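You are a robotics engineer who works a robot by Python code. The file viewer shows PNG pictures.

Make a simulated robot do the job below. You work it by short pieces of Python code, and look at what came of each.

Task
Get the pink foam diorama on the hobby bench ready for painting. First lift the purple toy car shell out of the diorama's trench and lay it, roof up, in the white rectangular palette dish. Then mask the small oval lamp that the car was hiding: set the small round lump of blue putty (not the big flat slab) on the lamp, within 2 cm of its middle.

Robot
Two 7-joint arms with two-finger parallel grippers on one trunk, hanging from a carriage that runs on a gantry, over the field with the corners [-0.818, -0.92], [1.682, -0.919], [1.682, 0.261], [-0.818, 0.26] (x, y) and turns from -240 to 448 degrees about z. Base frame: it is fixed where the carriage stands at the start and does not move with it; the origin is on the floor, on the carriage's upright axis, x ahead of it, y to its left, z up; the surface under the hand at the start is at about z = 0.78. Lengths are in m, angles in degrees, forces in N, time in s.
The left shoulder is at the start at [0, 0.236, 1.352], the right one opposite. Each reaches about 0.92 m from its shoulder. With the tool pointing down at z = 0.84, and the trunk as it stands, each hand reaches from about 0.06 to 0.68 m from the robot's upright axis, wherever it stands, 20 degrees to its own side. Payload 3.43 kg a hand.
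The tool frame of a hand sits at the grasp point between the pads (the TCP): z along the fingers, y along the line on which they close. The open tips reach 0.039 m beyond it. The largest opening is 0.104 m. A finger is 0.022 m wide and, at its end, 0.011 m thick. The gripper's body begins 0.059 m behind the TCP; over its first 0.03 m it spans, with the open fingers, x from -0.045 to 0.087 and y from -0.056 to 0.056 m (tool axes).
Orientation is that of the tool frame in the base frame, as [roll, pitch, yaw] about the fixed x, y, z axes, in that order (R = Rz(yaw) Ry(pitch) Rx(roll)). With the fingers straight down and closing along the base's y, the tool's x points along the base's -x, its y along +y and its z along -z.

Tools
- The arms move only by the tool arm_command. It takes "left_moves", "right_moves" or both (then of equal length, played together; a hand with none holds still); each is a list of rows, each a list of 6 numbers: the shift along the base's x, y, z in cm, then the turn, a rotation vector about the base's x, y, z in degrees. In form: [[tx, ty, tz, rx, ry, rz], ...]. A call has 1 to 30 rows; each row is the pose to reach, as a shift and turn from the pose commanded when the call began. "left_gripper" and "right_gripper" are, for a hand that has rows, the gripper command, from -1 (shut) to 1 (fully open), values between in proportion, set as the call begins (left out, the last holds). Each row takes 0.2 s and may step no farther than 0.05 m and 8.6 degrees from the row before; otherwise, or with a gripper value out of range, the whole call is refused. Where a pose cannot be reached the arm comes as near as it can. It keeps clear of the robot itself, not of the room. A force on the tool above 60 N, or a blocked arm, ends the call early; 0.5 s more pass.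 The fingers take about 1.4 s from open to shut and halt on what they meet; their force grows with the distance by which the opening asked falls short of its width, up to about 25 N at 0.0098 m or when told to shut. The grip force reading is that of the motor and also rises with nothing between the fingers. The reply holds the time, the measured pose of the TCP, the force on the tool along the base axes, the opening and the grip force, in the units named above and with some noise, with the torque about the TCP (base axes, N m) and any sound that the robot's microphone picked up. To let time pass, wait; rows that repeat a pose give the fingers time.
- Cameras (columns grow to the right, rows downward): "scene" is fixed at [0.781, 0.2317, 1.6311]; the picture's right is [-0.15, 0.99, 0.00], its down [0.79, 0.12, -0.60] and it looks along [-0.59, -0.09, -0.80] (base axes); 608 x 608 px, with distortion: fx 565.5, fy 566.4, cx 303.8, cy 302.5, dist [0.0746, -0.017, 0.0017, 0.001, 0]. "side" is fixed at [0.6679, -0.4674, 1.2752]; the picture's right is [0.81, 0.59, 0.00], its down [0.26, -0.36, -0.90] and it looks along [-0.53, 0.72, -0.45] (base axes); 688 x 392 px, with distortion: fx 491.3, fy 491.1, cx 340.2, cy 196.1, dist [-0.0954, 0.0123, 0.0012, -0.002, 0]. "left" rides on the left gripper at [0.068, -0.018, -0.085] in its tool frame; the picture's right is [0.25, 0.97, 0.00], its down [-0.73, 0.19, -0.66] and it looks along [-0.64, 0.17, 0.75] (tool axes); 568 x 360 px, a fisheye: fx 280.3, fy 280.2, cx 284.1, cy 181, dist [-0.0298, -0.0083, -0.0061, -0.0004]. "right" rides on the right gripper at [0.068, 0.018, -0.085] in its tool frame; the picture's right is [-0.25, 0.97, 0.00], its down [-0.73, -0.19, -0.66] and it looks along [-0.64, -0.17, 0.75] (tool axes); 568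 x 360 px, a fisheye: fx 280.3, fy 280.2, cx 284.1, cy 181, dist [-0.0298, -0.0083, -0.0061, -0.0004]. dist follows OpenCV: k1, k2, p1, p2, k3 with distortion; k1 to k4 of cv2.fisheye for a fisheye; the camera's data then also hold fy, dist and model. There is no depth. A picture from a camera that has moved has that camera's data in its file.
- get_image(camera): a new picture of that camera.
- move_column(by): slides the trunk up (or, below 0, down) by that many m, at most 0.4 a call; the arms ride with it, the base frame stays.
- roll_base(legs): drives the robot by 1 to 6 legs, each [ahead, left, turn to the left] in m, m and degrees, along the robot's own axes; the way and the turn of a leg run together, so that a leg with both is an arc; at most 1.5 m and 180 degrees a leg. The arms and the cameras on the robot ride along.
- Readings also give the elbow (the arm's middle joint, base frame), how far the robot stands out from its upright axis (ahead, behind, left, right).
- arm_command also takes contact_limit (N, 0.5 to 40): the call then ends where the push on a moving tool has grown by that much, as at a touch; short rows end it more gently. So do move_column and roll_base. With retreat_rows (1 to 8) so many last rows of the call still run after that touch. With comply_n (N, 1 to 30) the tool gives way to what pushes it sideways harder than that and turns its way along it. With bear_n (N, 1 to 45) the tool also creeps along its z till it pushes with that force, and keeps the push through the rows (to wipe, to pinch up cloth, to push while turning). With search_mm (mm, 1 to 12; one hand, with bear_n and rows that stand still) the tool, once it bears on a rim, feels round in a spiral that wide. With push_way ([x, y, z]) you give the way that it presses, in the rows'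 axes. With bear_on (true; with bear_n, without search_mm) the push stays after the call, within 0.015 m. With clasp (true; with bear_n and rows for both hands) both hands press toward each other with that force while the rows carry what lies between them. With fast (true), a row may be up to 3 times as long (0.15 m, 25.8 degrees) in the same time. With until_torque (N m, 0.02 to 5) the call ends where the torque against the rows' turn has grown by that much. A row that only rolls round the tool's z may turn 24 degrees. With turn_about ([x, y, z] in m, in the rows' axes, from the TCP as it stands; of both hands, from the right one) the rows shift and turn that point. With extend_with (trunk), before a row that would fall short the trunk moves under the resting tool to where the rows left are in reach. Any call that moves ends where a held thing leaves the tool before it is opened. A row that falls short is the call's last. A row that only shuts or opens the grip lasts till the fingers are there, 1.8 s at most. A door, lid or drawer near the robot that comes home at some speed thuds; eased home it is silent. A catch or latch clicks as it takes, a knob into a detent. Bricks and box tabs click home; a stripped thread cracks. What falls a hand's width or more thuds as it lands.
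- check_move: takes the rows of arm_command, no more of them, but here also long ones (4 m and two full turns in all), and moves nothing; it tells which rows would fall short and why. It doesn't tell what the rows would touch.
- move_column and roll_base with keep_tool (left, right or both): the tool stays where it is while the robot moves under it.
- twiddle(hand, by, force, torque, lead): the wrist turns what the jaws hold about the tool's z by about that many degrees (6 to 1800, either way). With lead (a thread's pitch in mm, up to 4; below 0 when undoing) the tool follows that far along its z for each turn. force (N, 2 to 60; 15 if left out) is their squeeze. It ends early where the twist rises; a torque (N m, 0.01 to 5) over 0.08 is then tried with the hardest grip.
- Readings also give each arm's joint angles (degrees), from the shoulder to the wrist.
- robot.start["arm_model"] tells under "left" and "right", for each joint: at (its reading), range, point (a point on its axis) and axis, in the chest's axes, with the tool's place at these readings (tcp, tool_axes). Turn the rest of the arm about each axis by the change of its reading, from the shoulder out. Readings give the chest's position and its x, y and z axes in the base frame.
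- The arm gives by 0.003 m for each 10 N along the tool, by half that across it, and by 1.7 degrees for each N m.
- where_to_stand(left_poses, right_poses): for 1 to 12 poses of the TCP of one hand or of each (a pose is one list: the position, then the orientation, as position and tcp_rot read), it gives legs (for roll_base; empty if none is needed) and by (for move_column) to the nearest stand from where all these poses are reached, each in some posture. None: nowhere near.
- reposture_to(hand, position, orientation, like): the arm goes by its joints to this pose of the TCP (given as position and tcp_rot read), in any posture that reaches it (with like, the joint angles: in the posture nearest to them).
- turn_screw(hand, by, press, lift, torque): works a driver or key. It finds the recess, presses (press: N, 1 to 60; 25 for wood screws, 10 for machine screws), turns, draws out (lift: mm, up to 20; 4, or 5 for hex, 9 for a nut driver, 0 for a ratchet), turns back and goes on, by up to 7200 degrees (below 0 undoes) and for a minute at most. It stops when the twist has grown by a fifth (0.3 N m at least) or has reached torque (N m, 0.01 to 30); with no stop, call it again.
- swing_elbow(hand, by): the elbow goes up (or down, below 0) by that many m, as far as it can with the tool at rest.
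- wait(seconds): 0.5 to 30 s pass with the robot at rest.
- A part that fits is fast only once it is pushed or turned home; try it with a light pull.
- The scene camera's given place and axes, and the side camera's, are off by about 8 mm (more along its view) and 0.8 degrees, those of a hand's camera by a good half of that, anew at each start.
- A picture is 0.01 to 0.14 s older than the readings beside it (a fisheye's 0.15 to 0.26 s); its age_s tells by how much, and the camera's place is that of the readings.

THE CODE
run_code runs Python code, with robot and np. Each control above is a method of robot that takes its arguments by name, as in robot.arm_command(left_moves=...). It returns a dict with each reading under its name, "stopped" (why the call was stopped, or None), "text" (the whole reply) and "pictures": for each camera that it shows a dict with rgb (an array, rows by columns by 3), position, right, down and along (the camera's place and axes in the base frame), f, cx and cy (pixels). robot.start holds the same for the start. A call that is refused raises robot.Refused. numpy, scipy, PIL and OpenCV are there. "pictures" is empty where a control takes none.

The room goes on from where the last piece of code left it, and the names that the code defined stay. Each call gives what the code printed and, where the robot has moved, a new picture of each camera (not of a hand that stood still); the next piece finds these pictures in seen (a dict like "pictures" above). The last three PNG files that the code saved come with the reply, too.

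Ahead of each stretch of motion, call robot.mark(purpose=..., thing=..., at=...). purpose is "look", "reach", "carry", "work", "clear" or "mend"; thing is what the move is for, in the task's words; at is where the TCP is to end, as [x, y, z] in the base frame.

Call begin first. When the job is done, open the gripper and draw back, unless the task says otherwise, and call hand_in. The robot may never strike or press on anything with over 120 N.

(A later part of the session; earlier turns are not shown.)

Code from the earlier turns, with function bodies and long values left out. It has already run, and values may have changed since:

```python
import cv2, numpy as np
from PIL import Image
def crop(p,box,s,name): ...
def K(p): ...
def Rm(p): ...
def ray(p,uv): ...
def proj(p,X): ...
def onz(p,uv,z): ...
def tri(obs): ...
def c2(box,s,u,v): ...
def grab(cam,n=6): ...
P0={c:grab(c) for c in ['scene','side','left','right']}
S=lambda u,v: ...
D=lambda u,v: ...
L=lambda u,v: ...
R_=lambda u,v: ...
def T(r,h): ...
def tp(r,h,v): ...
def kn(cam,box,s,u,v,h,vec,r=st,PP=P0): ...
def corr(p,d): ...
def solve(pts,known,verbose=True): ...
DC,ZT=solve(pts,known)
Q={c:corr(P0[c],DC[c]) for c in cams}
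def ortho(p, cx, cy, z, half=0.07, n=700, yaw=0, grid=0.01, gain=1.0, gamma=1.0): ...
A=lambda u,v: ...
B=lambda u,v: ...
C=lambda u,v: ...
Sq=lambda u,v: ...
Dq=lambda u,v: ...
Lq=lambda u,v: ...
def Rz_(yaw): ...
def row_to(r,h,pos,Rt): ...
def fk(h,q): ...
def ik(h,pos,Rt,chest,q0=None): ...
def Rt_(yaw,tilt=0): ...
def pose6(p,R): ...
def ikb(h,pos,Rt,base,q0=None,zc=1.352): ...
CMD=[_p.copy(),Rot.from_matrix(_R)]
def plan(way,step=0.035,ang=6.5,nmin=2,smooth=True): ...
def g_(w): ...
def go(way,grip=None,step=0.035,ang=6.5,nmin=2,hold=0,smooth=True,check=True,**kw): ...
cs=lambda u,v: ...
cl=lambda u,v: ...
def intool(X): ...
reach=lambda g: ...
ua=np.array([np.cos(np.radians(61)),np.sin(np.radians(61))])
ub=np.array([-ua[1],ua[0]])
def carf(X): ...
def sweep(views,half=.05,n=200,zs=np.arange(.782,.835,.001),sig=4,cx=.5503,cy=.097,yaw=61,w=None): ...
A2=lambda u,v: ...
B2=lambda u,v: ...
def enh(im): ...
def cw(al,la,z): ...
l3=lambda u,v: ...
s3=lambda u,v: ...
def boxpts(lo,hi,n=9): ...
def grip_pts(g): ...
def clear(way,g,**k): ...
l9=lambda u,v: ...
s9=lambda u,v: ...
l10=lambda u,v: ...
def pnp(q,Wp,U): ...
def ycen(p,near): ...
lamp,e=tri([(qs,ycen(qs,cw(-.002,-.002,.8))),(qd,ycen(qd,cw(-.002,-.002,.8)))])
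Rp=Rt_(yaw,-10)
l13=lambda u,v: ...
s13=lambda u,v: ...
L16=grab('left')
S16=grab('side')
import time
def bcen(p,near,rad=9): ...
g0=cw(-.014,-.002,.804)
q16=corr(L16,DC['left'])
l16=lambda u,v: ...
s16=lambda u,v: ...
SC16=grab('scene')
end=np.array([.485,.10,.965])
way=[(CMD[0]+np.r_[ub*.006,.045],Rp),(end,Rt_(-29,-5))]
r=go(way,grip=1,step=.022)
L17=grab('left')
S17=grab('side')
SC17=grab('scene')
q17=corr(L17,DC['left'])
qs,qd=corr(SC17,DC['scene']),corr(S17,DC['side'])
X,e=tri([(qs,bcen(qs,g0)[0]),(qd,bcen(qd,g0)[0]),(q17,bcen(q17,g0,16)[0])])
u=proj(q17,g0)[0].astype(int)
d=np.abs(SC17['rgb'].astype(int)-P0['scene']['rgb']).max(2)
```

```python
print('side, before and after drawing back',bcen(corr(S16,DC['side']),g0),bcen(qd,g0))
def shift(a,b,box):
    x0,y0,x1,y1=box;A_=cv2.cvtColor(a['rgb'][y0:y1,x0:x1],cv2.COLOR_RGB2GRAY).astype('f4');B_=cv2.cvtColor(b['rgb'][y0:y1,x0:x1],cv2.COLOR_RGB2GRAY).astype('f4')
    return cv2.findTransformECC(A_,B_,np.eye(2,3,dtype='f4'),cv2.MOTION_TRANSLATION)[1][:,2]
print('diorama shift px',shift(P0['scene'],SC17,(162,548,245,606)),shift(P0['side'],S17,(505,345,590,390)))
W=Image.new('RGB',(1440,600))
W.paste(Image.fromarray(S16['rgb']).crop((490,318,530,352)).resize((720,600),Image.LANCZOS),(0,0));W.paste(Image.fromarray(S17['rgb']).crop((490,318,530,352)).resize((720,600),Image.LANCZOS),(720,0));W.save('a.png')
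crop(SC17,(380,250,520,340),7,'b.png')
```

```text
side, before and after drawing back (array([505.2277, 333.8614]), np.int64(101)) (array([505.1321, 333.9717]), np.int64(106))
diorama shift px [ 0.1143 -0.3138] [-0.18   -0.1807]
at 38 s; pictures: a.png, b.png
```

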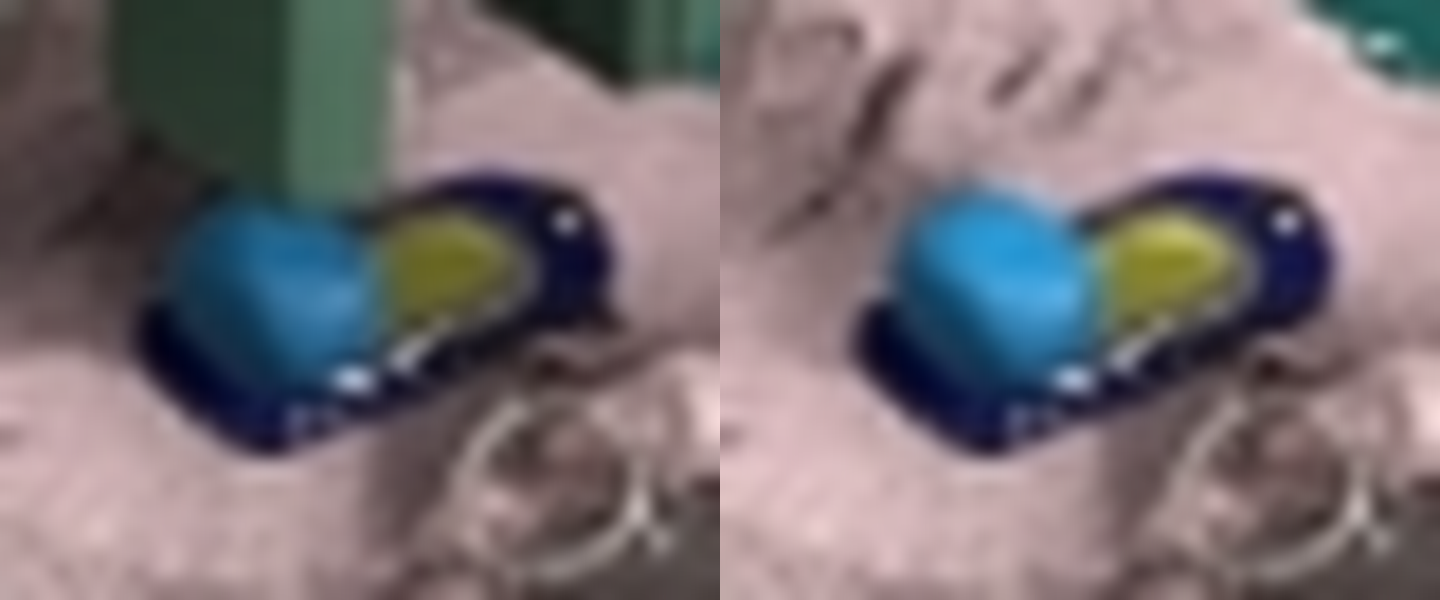

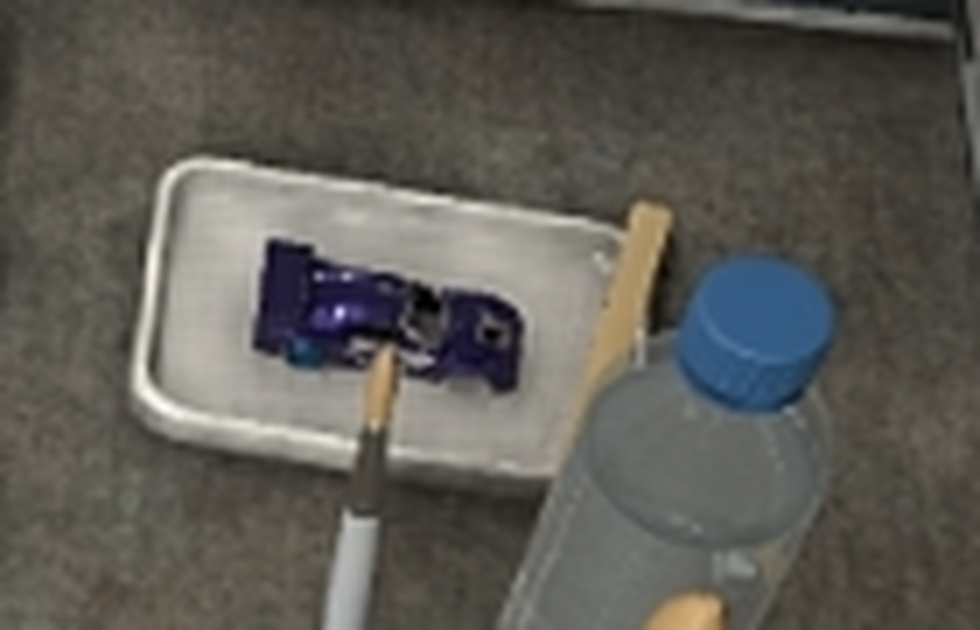

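Request:
hand_in()

```text
Handed in.
```

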